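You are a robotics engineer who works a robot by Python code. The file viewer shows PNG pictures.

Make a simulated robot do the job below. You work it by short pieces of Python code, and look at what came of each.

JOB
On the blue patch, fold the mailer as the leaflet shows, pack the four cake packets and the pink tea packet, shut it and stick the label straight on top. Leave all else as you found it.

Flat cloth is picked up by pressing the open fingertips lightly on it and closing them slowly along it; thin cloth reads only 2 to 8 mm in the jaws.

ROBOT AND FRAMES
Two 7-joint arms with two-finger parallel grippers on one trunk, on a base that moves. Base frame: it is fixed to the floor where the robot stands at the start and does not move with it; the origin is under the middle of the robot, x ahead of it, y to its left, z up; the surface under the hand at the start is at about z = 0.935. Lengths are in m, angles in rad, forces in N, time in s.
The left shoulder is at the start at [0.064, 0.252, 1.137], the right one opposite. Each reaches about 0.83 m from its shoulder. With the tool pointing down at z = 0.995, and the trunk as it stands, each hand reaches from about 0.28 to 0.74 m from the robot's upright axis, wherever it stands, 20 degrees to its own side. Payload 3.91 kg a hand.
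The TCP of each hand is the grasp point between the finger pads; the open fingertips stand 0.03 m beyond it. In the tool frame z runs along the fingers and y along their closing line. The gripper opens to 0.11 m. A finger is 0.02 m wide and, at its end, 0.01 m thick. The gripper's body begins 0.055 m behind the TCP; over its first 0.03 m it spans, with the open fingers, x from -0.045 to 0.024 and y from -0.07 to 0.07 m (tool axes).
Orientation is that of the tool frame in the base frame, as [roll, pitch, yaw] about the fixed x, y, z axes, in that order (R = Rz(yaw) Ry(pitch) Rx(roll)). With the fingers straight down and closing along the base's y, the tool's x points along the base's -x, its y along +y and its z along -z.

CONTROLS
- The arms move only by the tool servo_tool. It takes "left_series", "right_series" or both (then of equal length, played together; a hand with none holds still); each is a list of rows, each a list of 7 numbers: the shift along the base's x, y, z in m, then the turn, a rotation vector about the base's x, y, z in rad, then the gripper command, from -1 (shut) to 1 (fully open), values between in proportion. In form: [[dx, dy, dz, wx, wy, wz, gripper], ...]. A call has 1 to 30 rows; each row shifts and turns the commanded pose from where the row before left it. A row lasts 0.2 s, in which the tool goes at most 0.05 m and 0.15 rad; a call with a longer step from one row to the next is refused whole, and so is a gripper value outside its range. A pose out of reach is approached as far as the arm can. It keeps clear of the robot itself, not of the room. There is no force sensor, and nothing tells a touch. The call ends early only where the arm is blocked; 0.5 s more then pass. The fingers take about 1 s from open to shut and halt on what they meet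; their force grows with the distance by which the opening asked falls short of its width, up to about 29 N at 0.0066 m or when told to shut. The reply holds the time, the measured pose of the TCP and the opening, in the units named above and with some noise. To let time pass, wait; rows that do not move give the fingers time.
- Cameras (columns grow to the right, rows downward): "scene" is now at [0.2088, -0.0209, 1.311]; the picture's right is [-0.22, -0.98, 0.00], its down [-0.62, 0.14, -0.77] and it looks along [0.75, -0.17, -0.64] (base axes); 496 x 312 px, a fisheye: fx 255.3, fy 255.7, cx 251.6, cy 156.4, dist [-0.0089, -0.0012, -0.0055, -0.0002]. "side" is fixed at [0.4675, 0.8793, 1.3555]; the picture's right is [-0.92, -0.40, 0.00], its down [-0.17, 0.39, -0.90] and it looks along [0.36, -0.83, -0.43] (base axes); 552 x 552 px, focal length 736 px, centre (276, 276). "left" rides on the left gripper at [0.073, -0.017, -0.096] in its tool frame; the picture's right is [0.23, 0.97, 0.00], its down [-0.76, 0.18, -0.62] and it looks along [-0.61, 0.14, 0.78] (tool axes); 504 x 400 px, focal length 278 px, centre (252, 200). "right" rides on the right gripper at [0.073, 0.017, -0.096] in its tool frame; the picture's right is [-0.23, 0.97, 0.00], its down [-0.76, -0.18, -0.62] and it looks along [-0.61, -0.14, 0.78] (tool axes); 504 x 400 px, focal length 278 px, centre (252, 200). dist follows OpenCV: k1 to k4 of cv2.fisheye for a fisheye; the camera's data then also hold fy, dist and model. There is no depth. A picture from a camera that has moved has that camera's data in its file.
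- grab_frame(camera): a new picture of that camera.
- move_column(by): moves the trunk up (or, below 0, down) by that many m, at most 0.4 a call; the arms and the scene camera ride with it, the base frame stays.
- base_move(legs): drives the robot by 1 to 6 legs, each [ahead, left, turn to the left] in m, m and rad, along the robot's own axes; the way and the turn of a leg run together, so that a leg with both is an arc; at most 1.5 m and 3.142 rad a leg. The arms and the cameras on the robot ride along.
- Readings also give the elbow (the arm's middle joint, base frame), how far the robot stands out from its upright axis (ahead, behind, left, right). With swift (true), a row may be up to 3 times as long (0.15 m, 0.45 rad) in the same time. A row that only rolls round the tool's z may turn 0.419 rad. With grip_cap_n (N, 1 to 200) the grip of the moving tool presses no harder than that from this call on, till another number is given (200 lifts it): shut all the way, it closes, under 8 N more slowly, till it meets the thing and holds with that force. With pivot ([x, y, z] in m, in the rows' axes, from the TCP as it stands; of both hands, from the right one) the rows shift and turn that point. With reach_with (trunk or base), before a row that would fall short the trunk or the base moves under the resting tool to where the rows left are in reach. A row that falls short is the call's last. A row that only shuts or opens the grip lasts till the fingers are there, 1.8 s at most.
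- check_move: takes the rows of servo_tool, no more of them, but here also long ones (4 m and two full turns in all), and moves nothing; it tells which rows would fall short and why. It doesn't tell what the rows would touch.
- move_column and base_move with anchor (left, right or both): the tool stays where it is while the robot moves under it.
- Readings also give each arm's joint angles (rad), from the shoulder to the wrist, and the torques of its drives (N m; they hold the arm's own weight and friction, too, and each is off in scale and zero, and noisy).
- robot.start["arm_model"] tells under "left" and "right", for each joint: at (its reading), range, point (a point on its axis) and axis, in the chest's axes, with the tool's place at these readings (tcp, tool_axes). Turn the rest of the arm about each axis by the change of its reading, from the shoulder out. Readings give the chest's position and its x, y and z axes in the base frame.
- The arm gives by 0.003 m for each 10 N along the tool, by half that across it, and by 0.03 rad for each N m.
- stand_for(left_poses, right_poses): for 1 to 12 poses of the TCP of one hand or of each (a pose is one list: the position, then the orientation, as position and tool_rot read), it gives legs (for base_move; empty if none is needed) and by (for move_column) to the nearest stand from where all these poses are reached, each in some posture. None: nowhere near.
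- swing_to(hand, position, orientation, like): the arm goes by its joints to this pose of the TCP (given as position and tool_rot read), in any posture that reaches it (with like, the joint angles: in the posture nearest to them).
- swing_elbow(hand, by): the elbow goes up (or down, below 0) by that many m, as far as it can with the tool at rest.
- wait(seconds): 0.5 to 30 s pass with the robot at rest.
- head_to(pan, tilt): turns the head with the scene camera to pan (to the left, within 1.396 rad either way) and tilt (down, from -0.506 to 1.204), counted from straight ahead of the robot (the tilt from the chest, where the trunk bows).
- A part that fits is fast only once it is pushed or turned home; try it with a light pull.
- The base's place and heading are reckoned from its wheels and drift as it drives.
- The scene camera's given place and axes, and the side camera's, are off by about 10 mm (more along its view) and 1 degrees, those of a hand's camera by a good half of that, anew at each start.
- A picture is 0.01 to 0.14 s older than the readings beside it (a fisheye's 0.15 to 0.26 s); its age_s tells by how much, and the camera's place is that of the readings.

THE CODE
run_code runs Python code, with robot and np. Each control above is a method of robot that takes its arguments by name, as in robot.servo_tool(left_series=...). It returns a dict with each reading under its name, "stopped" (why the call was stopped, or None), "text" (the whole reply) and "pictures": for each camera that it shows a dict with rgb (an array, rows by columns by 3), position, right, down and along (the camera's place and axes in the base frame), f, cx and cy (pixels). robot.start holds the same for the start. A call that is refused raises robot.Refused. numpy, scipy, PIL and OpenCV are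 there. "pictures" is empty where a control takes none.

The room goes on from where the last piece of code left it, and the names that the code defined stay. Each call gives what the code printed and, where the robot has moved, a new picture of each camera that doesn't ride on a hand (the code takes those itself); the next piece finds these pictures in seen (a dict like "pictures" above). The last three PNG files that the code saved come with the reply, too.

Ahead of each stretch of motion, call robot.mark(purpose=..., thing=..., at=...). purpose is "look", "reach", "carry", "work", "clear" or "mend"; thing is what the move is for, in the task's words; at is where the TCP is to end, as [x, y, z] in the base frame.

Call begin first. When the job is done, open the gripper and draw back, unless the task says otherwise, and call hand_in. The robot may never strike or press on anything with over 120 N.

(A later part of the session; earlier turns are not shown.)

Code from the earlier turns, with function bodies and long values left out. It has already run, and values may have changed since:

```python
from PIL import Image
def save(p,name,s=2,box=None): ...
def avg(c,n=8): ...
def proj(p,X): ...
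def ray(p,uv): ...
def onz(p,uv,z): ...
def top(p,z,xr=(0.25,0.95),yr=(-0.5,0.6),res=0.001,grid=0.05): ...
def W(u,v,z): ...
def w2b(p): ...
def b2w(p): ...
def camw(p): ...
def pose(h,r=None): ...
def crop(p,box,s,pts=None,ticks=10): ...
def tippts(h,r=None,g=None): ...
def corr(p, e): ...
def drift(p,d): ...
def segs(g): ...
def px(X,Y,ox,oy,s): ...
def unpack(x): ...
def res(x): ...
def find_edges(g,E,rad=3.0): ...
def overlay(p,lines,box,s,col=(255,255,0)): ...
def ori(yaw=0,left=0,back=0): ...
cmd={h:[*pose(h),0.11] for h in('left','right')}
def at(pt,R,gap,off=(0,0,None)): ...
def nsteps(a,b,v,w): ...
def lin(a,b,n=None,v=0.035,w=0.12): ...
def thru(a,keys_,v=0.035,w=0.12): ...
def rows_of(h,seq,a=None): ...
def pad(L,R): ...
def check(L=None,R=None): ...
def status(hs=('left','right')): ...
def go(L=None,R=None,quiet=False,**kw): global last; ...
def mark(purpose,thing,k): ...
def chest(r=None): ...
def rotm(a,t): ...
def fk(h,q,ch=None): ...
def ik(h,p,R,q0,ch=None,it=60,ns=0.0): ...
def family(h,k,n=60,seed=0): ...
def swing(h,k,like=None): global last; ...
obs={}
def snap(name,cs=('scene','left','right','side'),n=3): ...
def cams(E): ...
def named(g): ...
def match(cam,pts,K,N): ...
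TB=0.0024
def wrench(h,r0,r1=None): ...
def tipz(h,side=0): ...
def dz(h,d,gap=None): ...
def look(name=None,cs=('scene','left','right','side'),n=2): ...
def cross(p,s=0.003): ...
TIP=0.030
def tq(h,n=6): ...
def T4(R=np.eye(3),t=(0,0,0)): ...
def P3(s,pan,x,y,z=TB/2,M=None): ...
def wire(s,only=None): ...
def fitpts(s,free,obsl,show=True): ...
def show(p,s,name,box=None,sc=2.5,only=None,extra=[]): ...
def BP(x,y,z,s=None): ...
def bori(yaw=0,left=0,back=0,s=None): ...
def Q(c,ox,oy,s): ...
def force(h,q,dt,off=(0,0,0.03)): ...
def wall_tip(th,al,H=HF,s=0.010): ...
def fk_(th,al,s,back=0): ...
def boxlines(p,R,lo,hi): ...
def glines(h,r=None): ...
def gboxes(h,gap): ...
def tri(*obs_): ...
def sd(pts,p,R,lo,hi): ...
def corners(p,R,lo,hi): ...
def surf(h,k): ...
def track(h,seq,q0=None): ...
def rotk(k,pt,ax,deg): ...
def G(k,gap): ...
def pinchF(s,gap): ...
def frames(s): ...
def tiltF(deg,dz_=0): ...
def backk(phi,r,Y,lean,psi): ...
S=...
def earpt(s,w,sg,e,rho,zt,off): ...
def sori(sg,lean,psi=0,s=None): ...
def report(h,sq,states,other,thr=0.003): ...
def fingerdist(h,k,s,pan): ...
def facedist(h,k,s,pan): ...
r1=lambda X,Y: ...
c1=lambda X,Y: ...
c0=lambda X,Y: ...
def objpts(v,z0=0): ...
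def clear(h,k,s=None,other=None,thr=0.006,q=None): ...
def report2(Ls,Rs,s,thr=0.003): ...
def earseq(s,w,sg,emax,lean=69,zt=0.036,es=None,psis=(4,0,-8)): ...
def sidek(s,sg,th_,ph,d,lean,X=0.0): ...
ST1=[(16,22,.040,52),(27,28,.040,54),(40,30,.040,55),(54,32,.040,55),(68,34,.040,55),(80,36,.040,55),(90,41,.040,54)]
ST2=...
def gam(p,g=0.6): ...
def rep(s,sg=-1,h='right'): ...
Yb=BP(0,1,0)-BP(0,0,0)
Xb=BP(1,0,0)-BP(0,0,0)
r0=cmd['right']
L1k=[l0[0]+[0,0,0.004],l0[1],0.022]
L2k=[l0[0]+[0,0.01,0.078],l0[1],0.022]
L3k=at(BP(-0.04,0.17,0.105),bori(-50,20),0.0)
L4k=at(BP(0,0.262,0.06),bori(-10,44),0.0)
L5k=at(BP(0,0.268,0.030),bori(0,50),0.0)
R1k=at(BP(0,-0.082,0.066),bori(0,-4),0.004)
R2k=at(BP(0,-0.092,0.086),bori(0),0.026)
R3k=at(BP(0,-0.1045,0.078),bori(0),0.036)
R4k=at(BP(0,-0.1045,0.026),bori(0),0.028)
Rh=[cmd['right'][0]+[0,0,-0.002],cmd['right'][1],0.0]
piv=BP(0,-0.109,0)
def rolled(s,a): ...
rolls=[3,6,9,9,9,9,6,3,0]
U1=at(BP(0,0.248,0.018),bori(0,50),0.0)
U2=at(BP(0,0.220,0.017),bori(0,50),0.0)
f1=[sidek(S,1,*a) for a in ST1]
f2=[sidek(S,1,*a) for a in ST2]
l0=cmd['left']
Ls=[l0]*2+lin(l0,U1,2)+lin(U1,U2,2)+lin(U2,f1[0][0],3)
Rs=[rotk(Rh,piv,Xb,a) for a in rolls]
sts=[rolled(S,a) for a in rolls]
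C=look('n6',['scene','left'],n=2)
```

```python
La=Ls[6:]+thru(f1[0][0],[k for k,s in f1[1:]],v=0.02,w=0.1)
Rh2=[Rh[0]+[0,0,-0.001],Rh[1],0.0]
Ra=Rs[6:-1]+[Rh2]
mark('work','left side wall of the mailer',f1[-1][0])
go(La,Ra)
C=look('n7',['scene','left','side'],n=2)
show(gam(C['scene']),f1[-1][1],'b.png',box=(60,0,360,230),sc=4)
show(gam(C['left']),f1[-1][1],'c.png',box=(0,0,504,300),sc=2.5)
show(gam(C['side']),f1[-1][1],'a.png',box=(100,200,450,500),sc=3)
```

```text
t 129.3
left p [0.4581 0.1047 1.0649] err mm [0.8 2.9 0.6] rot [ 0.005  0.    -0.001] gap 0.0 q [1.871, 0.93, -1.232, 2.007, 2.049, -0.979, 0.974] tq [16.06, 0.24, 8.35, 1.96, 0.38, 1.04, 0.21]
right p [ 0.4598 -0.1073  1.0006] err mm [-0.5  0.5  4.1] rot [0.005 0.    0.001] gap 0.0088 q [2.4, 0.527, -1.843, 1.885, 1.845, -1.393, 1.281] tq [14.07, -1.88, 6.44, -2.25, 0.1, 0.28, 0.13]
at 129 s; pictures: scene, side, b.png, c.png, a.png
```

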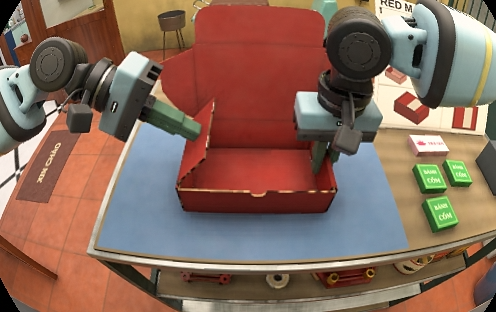

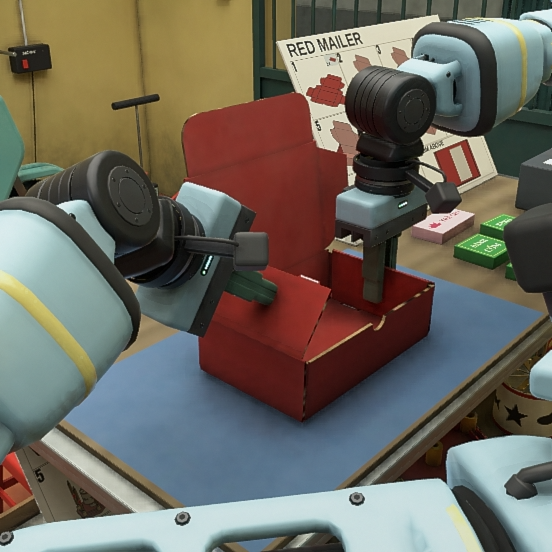

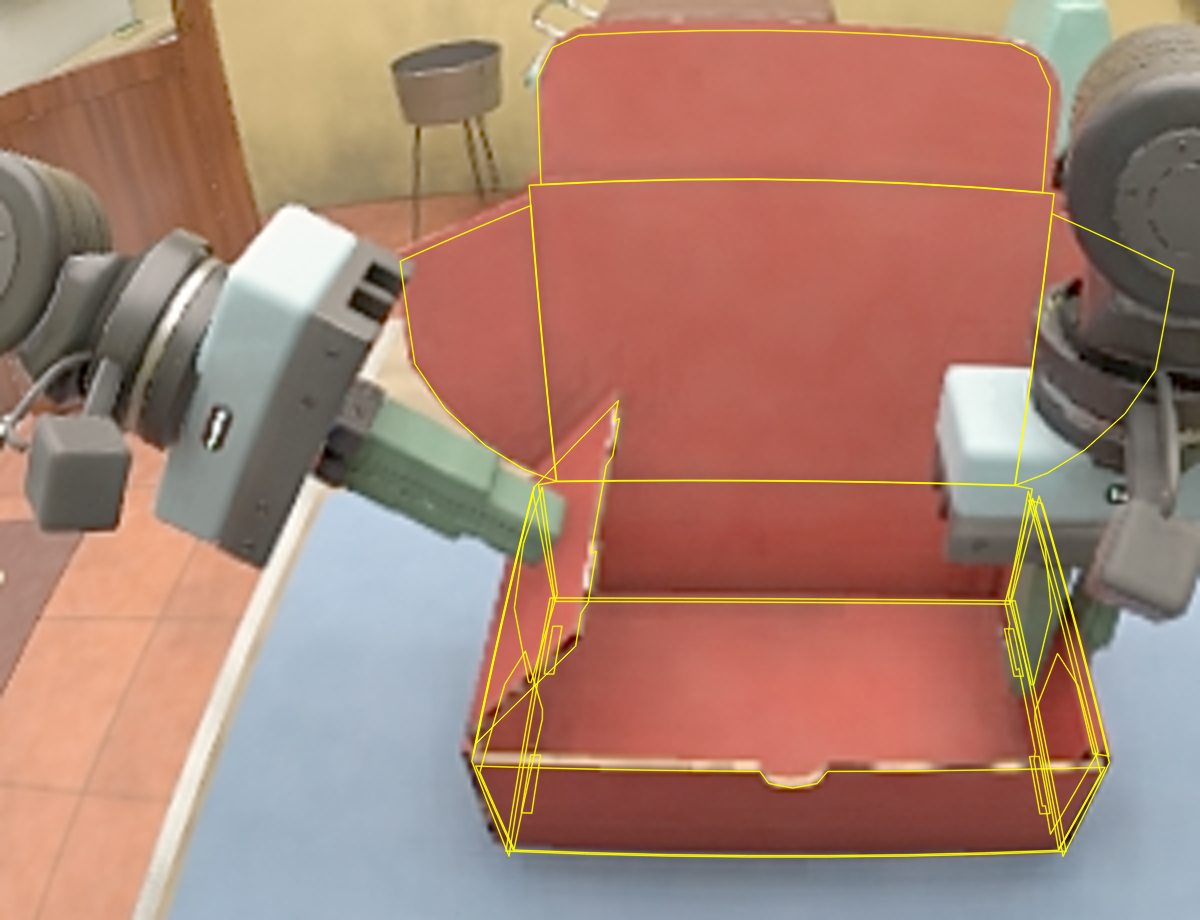

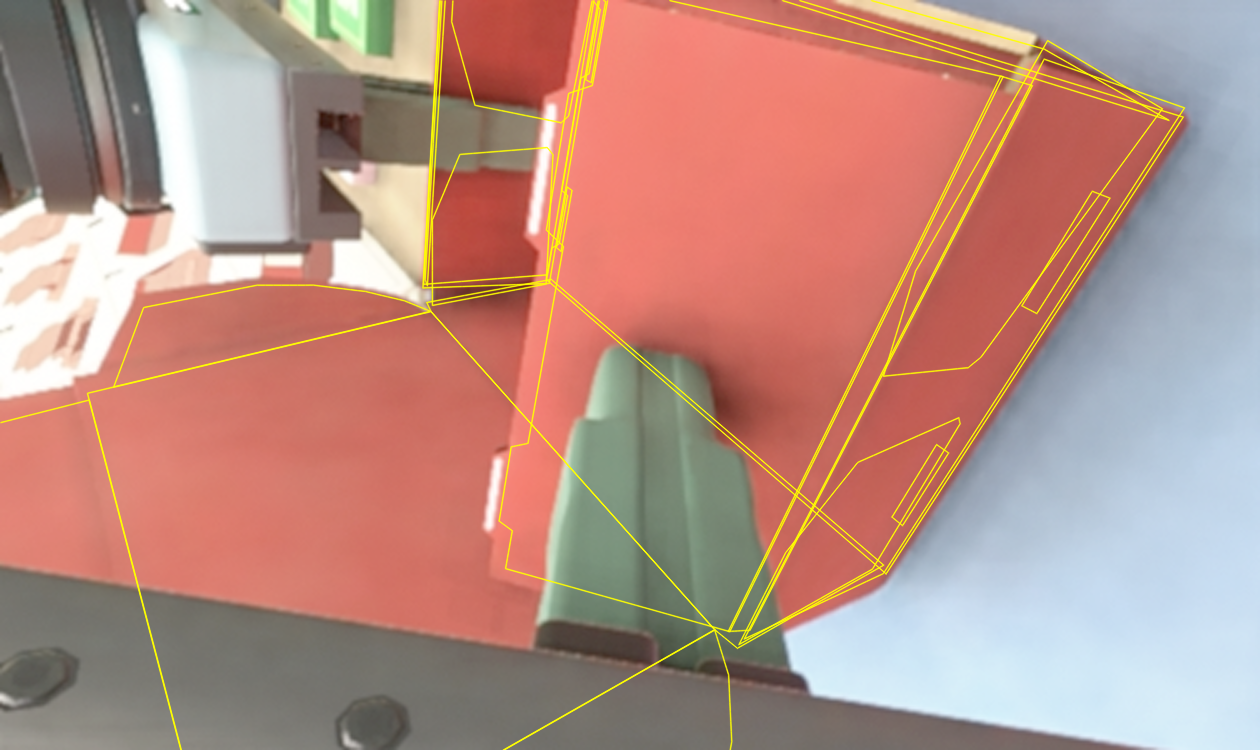

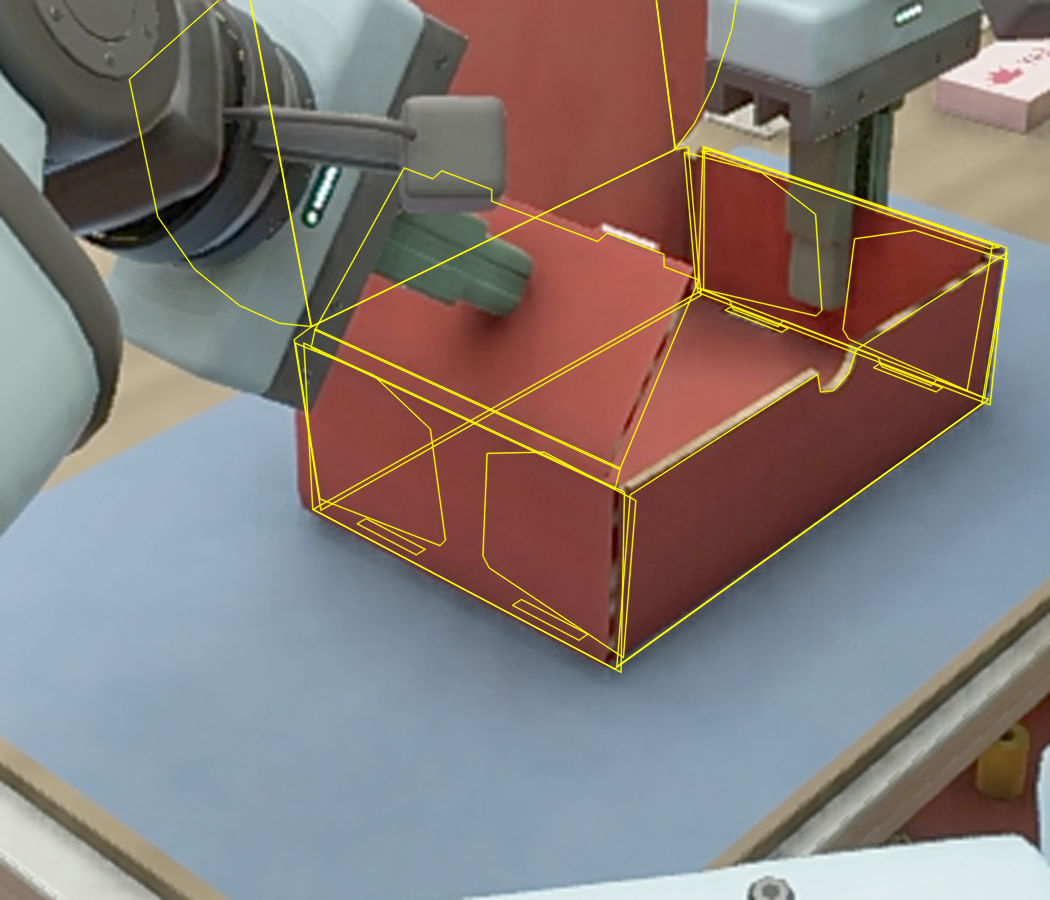

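```python
ql=Q(C['left'],0,0,2.5);qd=Q(C['side'],100,200,3);qs=Q(C['scene'],60,0,4)
ob=[ql('L',(-0.068,0.108,-TB/2),1188,124),ql('L',(0.068,0.108,-TB/2),886,586),ql('L2',(0.061,0.2395,-TB/2),492,576),
 ql('L2',(-0.046,0.2425,-TB/2),551,105),ql('L2',(-0.024,0.2425,-TB/2),534,232),ql('L2',(0.024,0.2425,-TB/2),498,456),ql('L2',(0.046,0.2425,-TB/2),490,530),
 ql('L',(-0.068,0.1725,-TB/2),1047,52),ql('L1',(-0.0645,0.1725,-TB/2),1030,88),
 qs('F',(-0.13,-0.1055,0),1098,764),qs('F',(-0.0665,-0.1055,-TB/2),1062,852)]
s2=fitpts(f1[-1][1],['cx','cy','L','L1','L2','yaw','roll'],ob);rep(s2,1,'left')
s3=fitpts(f1[-1][1],['cx','cy','L','L1','L2','yaw'],ob[:-2]);rep(s3,1,'left')
show(gam(C['left']),s3,'c.png',box=(0,0,504,300),sc=2.5)
```

```text
{'cx': 0.4604, 'cy': -0.0023, 'L': 88.1654, 'L1': 34.8782, 'L2': 7.4622, 'yaw': 1.4604, 'roll': 1.7825} [0.3, -5.2, 0.1, -0.1, 1.2, 0.6, 0.2, -2.9, -0.9, 1.5, 0.9, -0.5, -0.2, -0.1, -0.3, 4.2, -0.3, 0.1, 2.0, 0.7, -1.6, -0.0]
outer top [  0.  110.1  64.5]
bridge in [  0.  106.5  69.9]
edge [  0.   67.2 115.9]
tab [  0.   65.  118.6]
tip [ 0.1 86.1 99.8] 0.001830286099435342
{'cx': 0.4584, 'cy': -0.0041, 'L': 91.4582, 'L1': 30.7533, 'L2': 4.4887, 'yaw': 0.3542} [1.6, -4.4, -0.4, -3.7, 0.9, 0.3, 2.5, -3.4, 0.5, 1.7, 1.2, -0.1, -0.3, 0.1, -1.4, 4.3, -1.1, -0.1]
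outer top [ -0.  106.4  64.5]
bridge in [  0.  102.9  70. ]
edge [  0.   66.7 118.5]
tab [  0.   64.6 121.3]
tip [  0.5  84.6 102.4] 0.0034866180542936012
at 129 s; pictures: c.png
```

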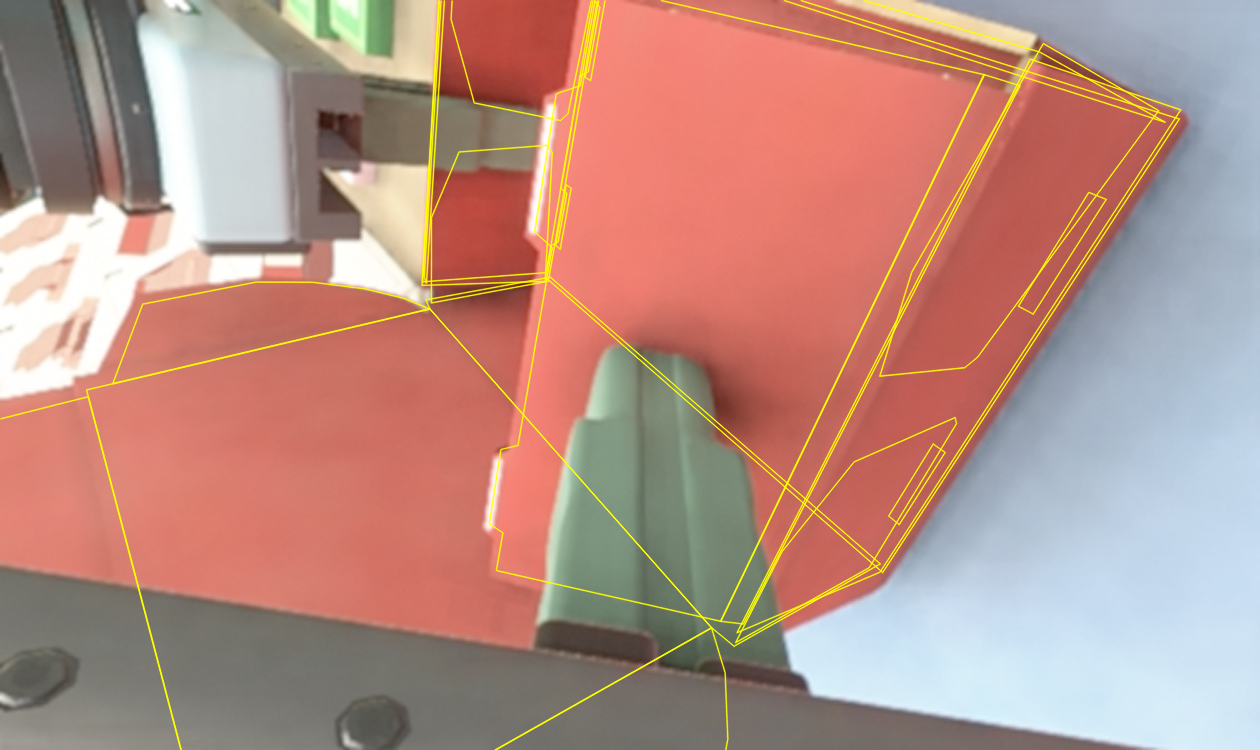

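```python
S['cy']=-0.003;S['cx']=0.459
f2=[sidek(S,1,*a) for a in ST2[:8]]
E1=at(BP(0,0.085,0.0255),sori(1,-5),0.0);E2=at(BP(0,0.092,0.026),sori(1,-9),0.0);E3=at(BP(0,0.0985,0.0265),sori(1,-10),0.0)
La=thru(cmd['left'],[k for k,s in f2],v=0.02,w=0.14)
n=len(La);La+=[E1,E2,E3,E3]
Ra=[Rh2]*n+[[Rh2[0]-Yb*d,Rh2[1],0.0] for d in (0.002,0.0045,0.007,0.007)]
print(n)
mark('work','left inner side panel of the mailer',E3)
go(La,Ra)
C=look('n8',['scene','left'],n=3)
sL=dict(S,L=90,L1=76,L2=103)
show(gam(C['scene']),sL,'b.png',box=(130,120,360,230),sc=5,only=['base','F','L2'])
show(gam(C['left']),sL,'c.png',box=(150,0,504,300),sc=3.5,only=['base'])
```

```text
9
t 132.2
left p [0.4584 0.0855 1.001 ] err mm [ 0.4 -4.7  1.5] rot [-0.018 -0.001 -0.001] gap 0.0 q [2.265, 0.391, -1.669, 1.805, 1.74, -1.667, 1.407] tq [19.23, 7.23, 4.39, -1.28, -1.05, -3.57, 0.2]
right p [ 0.4581 -0.1085  1.0003] err mm [-2.3  6.3  3.8] rot [ 0.017  0.    -0.001] gap 0.0088 q [2.403, 0.539, -1.836, 1.895, 1.847, -1.389, 1.281] tq [14.82, 4.95, 2.37, -2.91, -0.84, -3.89, -0.16]
at 132 s; pictures: scene, side, b.png, c.png
```

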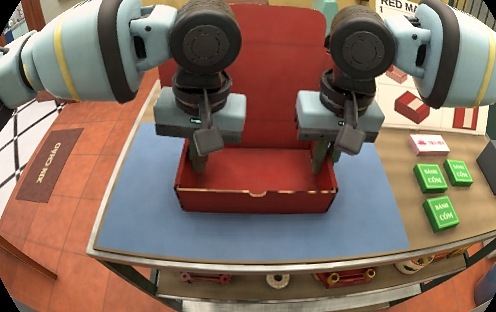

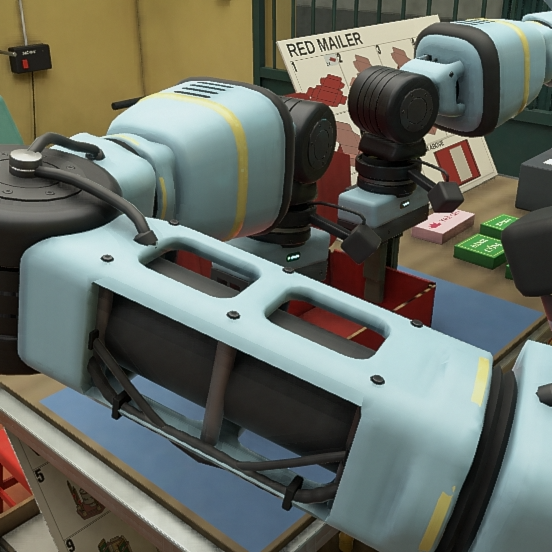

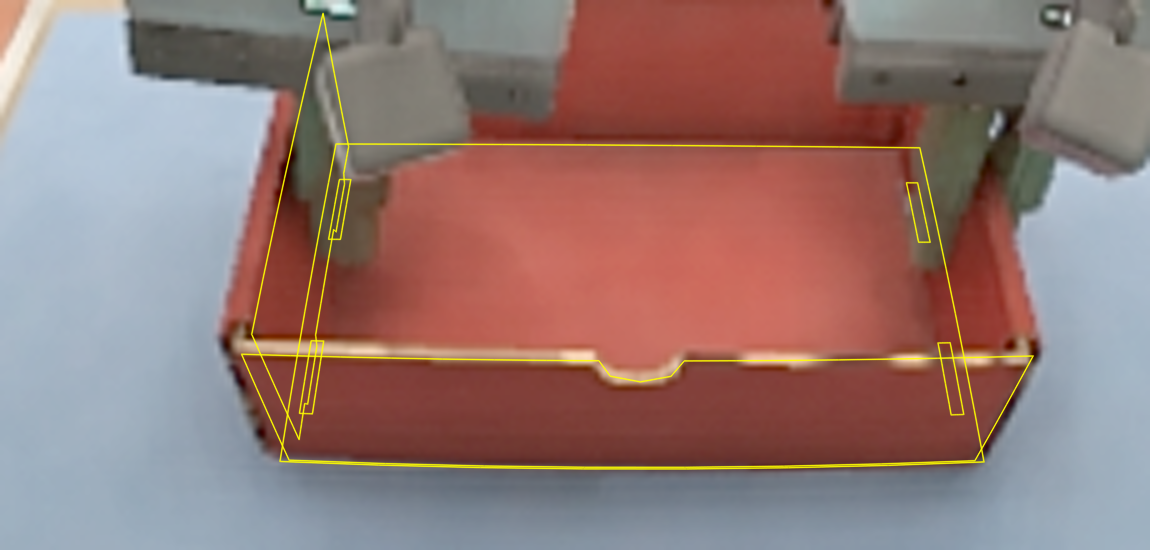

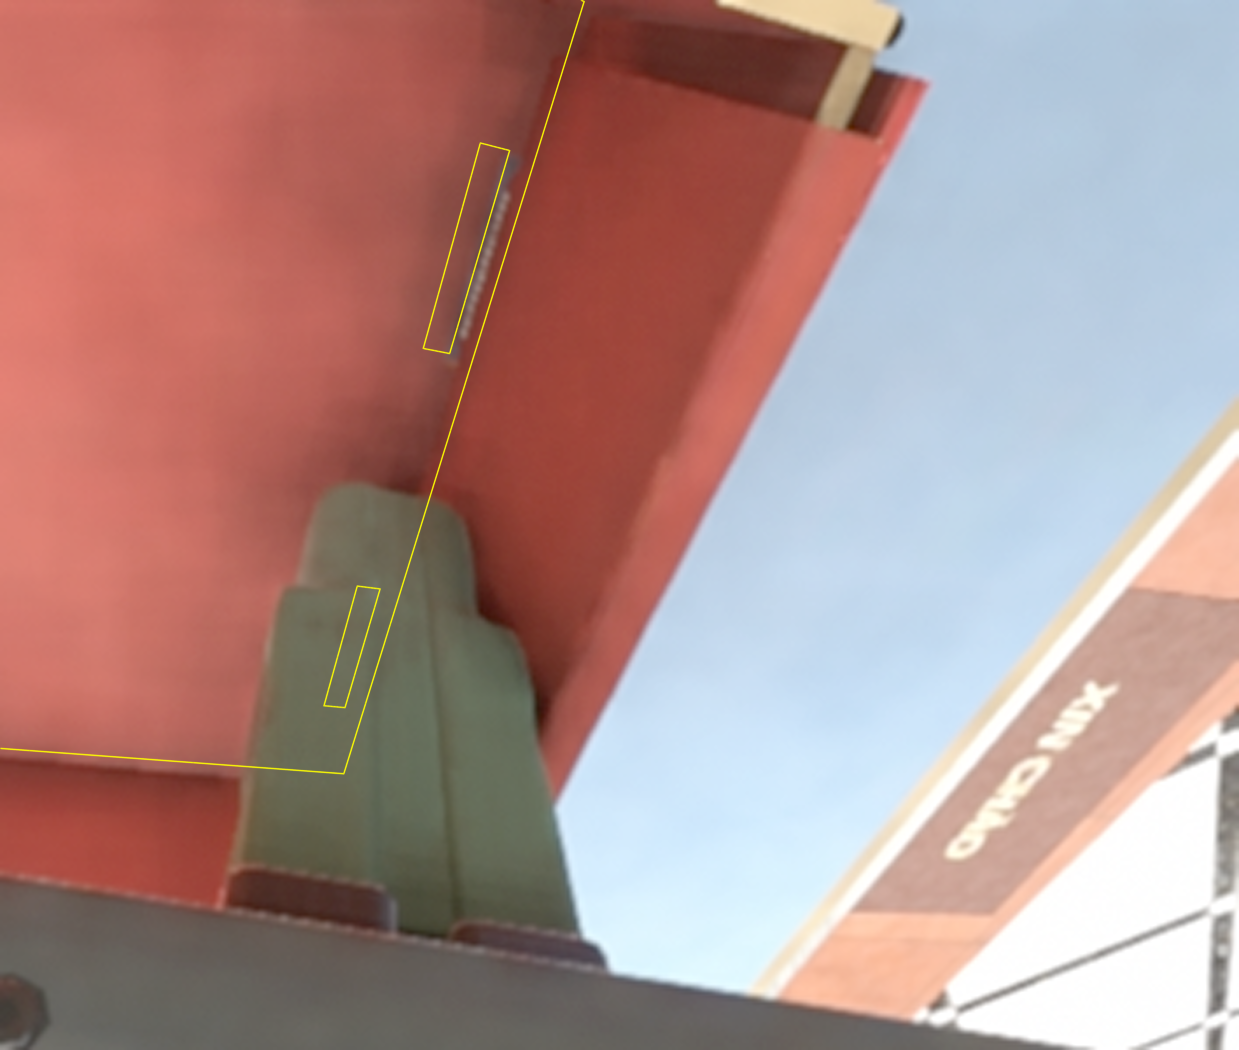

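```python
k0=cmd['left'];r0=cmd['right']
k1=[k0[0]+np.array([0,0,-0.007])+Yb*0.001,k0[1],0.0]
pl=pose('left')[0];pr=pose('right')[0]
k2=[np.array([pl[0],pl[1]-0.002,k1[0][2]+0.003]),k0[1],0.0]
k3=[k2[0]+np.array([0,-0.012,0.006]),k0[1],0.0]
r2=[np.array([pr[0]+0.001,pr[1],r0[0][2]+0.001]),r0[1],0.0]
mark('work','left inner side panel of the mailer',k3)
go(L=lin(k0,k1,2)+lin(k1,k2,2)+lin(k2,k3,2),R=[r0,r0]+lin(r0,r2,2))
C=look('n9',['scene','left','right'],n=4)
ims=[crop(obs['n8']['left'],(265,0,325,120),8),crop(obs['n9']['left'],(290,0,350,120),8),crop(obs['n9']['right'],(210,0,270,120),8)]
Image.fromarray(np.hstack(ims)).save('a.png')
show(gam(C['scene']),sL,'b.png',box=(130,120,360,230),sc=5,only=['base','F','L2'])
show(gam(C['left']),None,'c.png',box=(150,0,504,300),sc=3.5,only=['base'])
```

```text
t 133.8
left p [0.4601 0.0727 1.0018] err mm [1.7 1.2 0.3] rot [-0.001  0.002  0.002] gap 0.0 q [2.26, 0.342, -1.677, 1.763, 1.744, -1.674, 1.417] tq [18.46, 1.99, 8.14, 0.16, -0.27, -0.13, 0.13]
right p [ 0.4579 -0.1085  1.0002] err mm [-1.2  0.   2.7] rot [0.003 0.001 0.001] gap 0.0088 q [2.396, 0.527, -1.841, 1.89, 1.84, -1.396, 1.286] tq [14.81, -0.12, 6.9, -2.1, -0.09, 0.11, 0.08]
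at 134 s; pictures: scene, side, a.png, b.png, c.png
```

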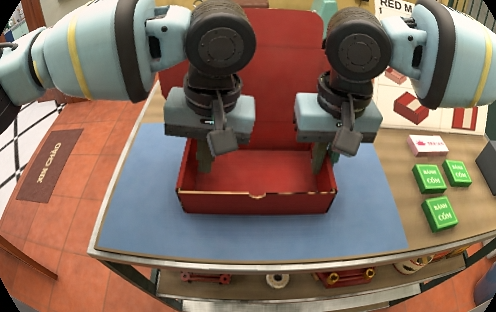

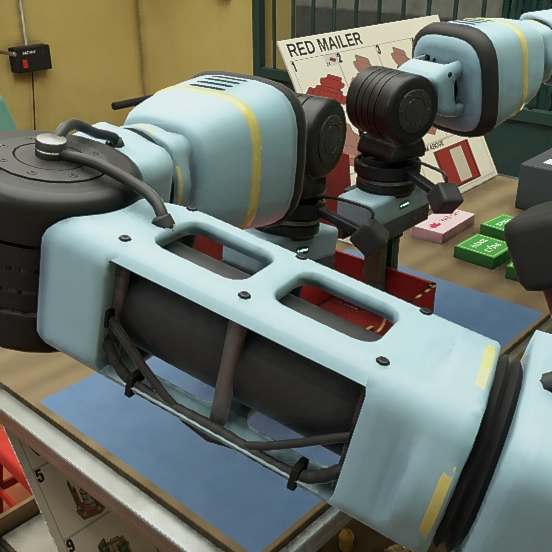

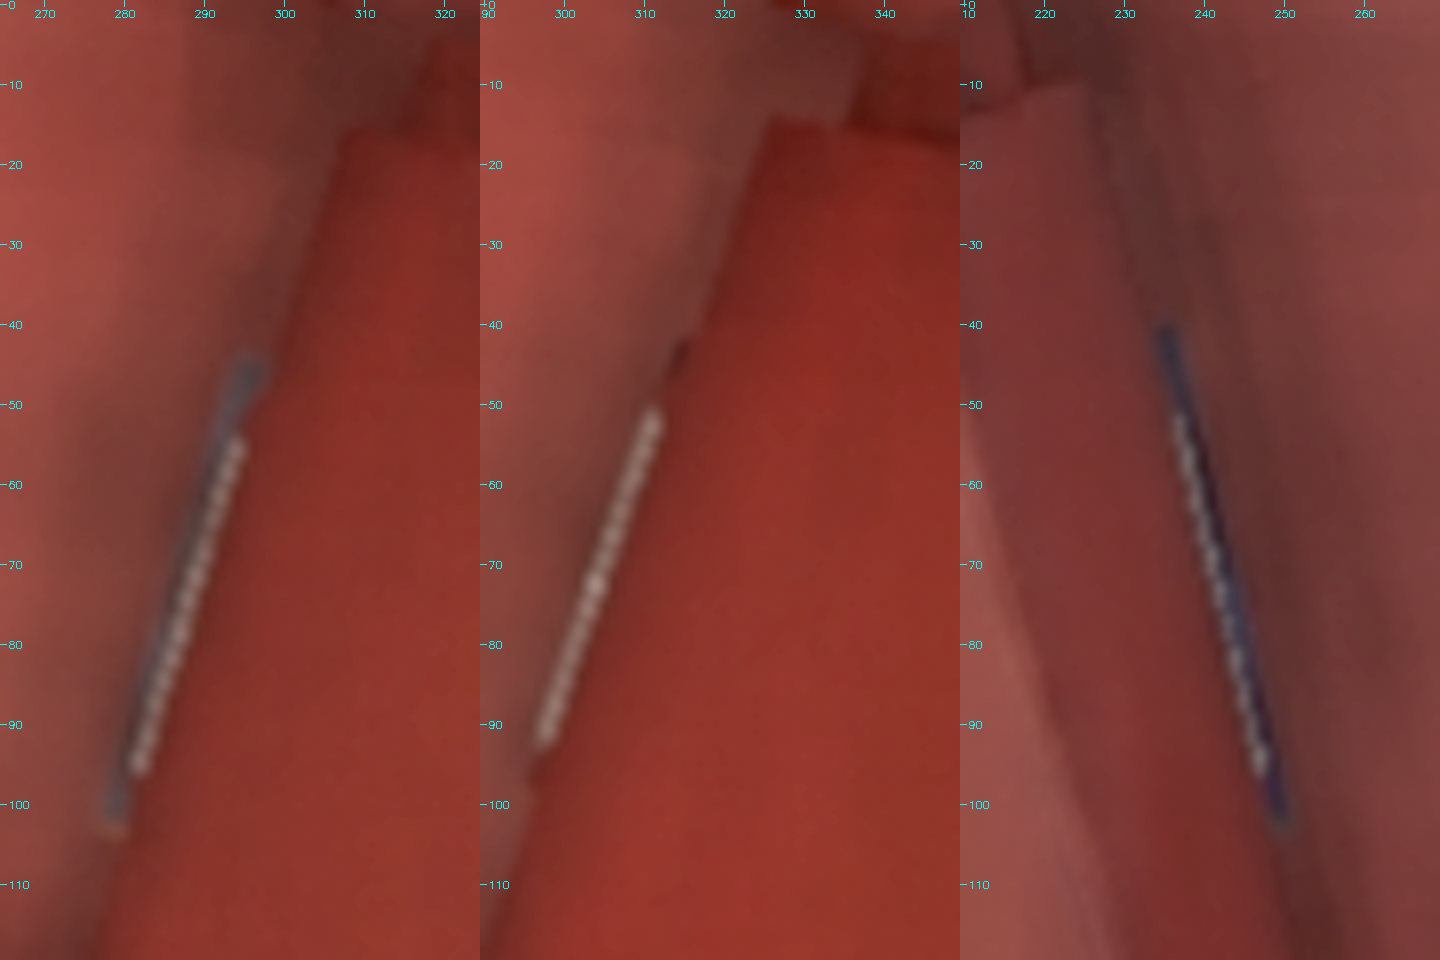

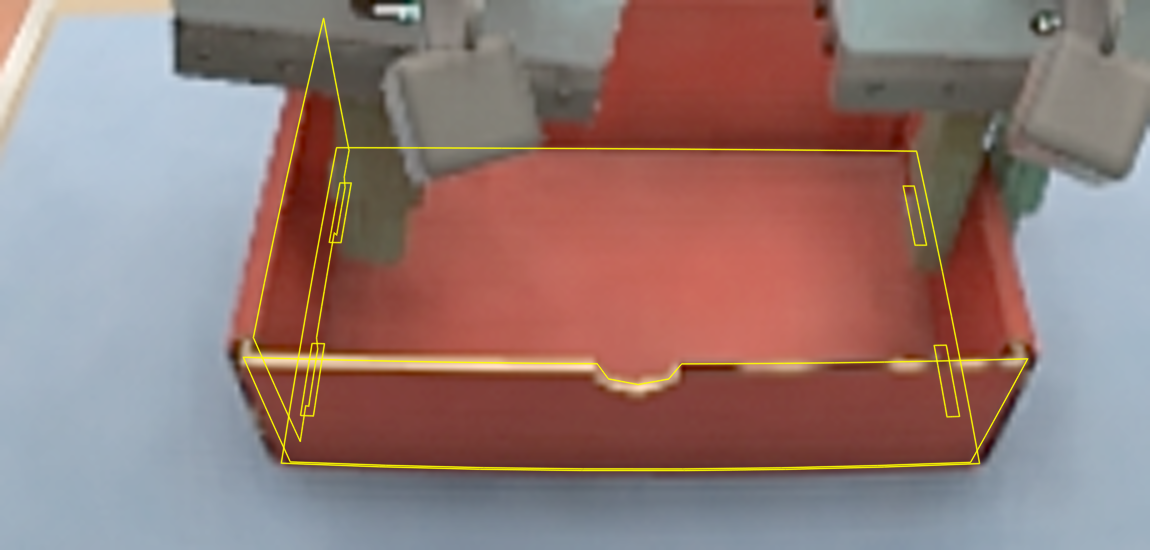

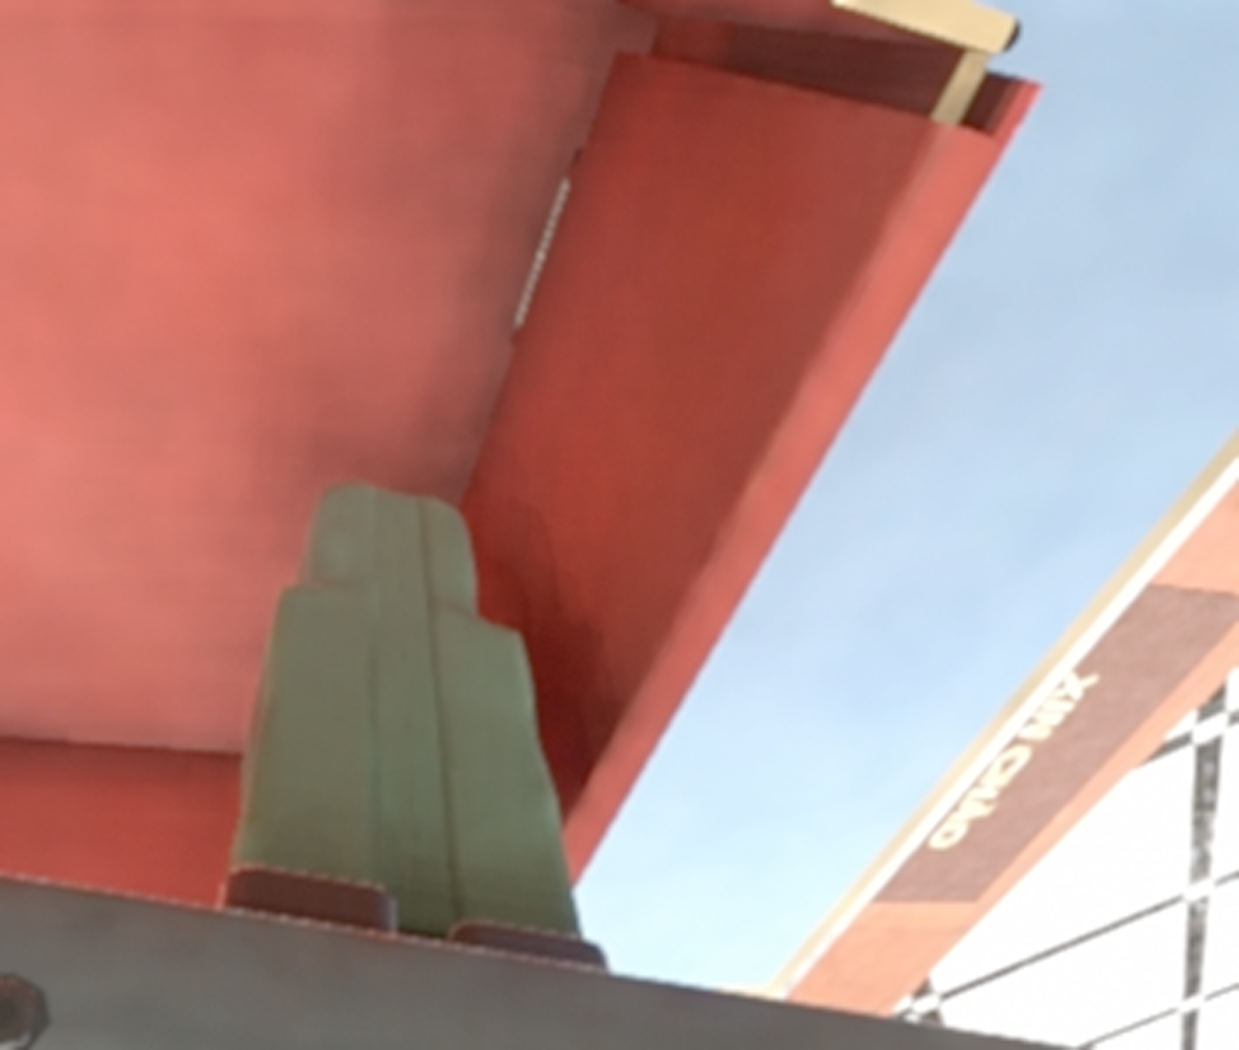

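```python
S.update(L=90,L1=76,L2=103,cy=-0.0032,cx=0.4585)
k0=cmd['left']
a1=at(BP(0,0.080,0.068),sori(1,-10),0.0);a2=at(BP(0,0.093,0.080),sori(1,-10),0.0);a3=at(BP(0,0.103,0.073),sori(1,-10),0.0);a4=at(BP(0,0.103,0.057),sori(1,-10),0.0)
sq=thru(k0,[a1+[2],a2+[1],a3+[1],a4+[2]])+[a4]
report('left',sq,[S]*len(sq),cmd['right'])
mark('work','left side wall of the mailer',a4)
go(L=sq)
C=look('n10',['scene','left'],n=4)
k=pose('left');print('tip',k[0]+k[1]@[0,0,TIP]-BP(0,0,0))
show(gam(C['left']),None,'c.png',box=(150,0,504,300),sc=3.5,only=['base'])
u=proj(C['left'],BP(-0.035,0.1,0.0024)).astype(int);print(u)
Image.fromarray(np.hstack([crop(obs['n9']['left'],(290,0,350,120),8),crop(C['left'],(u[0]-30,max(0,u[1]-60),u[0]+30,max(0,u[1]-60)+120),8)])).save('a.png')
```

```text
[-0.001  0.08   0.048] [ 2.29  0.34 -1.65  1.76  1.78 -1.7   1.41]  
[-0.001  0.08   0.068] [ 2.32  0.34 -1.63  1.75  1.81 -1.73  1.41]  
[-0.001  0.093  0.08 ] [ 2.34  0.38 -1.62  1.76  1.82 -1.75  1.39]  
[-0.001  0.103  0.073] [ 2.33  0.41 -1.63  1.79  1.81 -1.74  1.38]  
[-0.001  0.103  0.065] [ 2.32  0.41 -1.64  1.8   1.8  -1.73  1.39]  f+/L:-1 f+/L1:-2 f+/L2:-0 f-/L1:-2 f-/L2:-2
[-0.001  0.103  0.057] [ 2.3   0.41 -1.65  1.8   1.78 -1.72  1.39]  f+/BL:1 f+/L:-5 f+/L1:-5 f+/L2:-2 f-/FL:3 f-/L1:-1 f-/L2:-2
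[-0.001  0.103  0.057] [ 2.3   0.41 -1.65  1.8   1.78 -1.72  1.39]  f+/BL:1 f+/L:-5 f+/L1:-5 f+/L2:-2 f-/FL:3 f-/L1:-1 f-/L2:-2
t 135.4
left p [0.4571 0.0935 1.0387] err mm [-0.3 -1.1  8.7] rot [-0.003 -0.     0.002] gap 0.0 q [2.334, 0.403, -1.644, 1.789, 1.805, -1.724, 1.386] tq [9.87, 0.44, 2.32, 0.99, -0.18, 0.36, 0.19]
tip [-0.0014962   0.10178324  0.06564058]
[250  48]
at 135 s; pictures: scene, side, c.png, a.png
```

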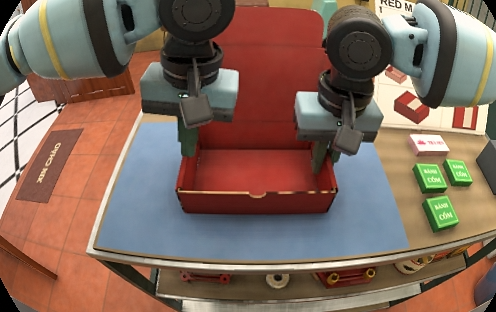

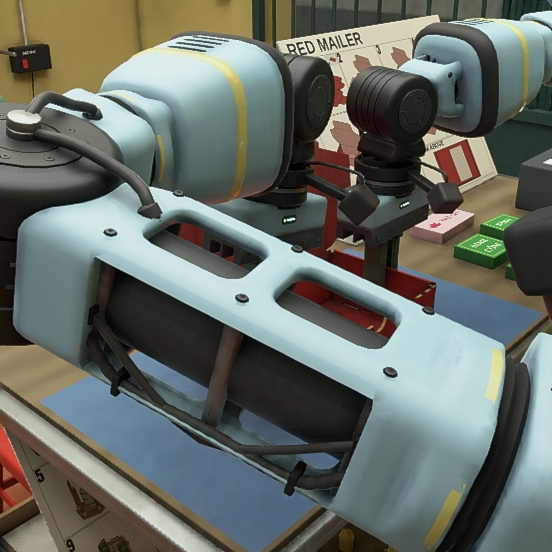

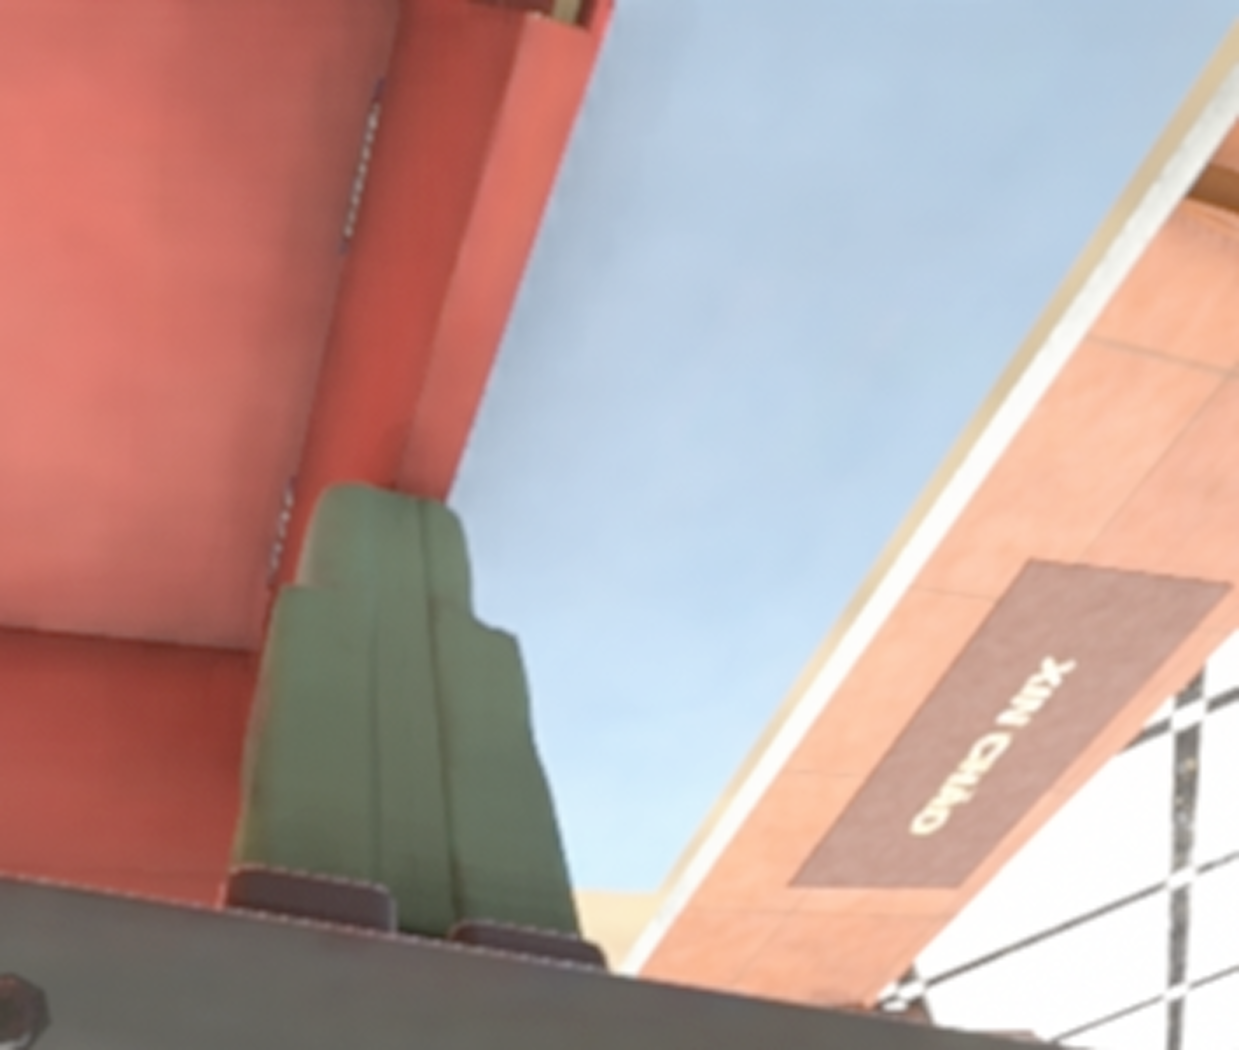

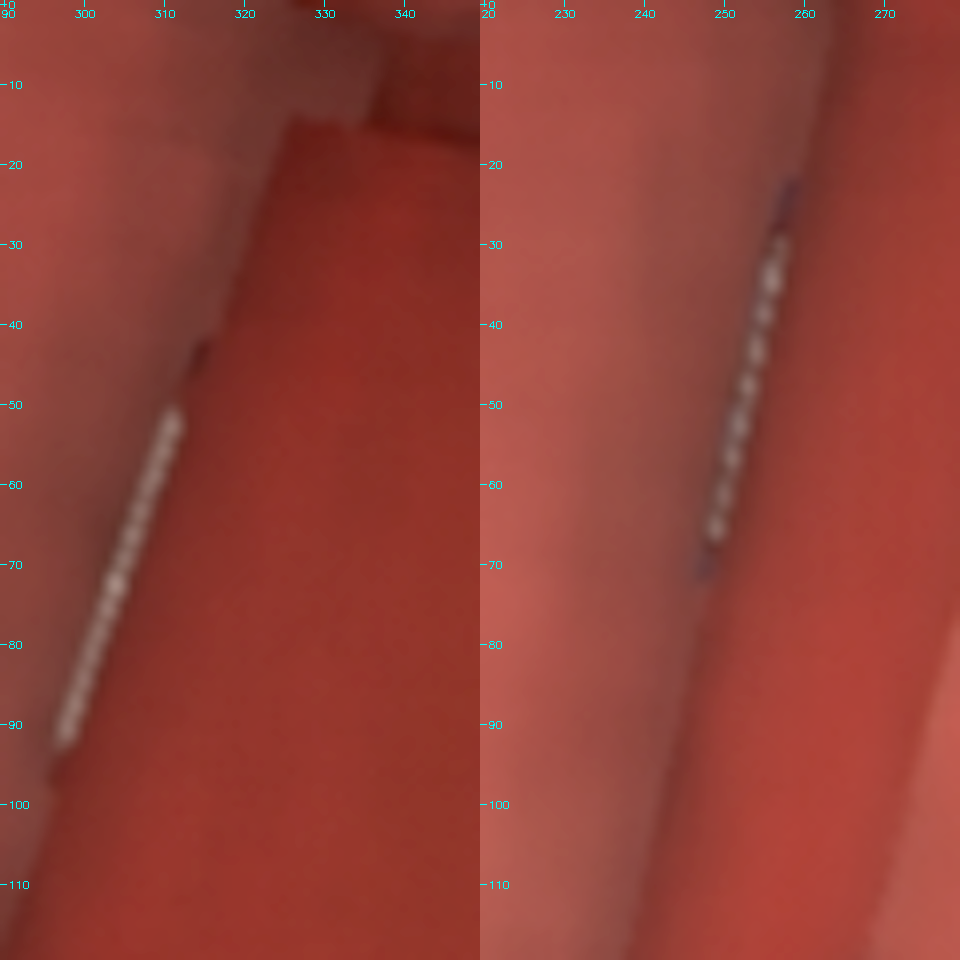

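```python
k0=cmd['left']
a5=at(BP(0,0.100,0.082),sori(1,-10),0.0)
mark('clear','left side wall of the mailer',a5)
go(L=lin(k0,a5,2))
C=look('n11',['scene','left'],n=5)
u=proj(C['left'],BP(-0.035,0.1,0.0024)).astype(int);print(u)
u2=proj(C['left'],BP(0.035,0.1,0.0024)).astype(int);u3=proj(obs['n10']['left'],BP(0.035,0.1,0.0024)).astype(int)
def cr(p,u): y=max(0,u[1]-40);return crop(p,(u[0]-18,y,u[0]+22,y+80),9)
Image.fromarray(np.hstack([cr(obs['n10']['left'],[250,48]),cr(C['left'],u),cr(obs['n10']['left'],u3),cr(C['left'],u2)])).save('a.png')
show(gam(C['left']),None,'c.png',box=(150,0,504,300),sc=3.5,only=['base'])
```

```text
t 136.2
left p [0.4587 0.0903 1.0559] err mm [ 1.3 -1.3  0.9] rot [-0.001  0.002  0.002] gap 0.0 q [2.354, 0.391, -1.62, 1.765, 1.833, -1.756, 1.377] tq [18.07, 1.11, 8.08, -0.59, -0.23, -0.12, 0.19]
[250  41]
at 136 s; pictures: scene, side, a.png, c.png
```

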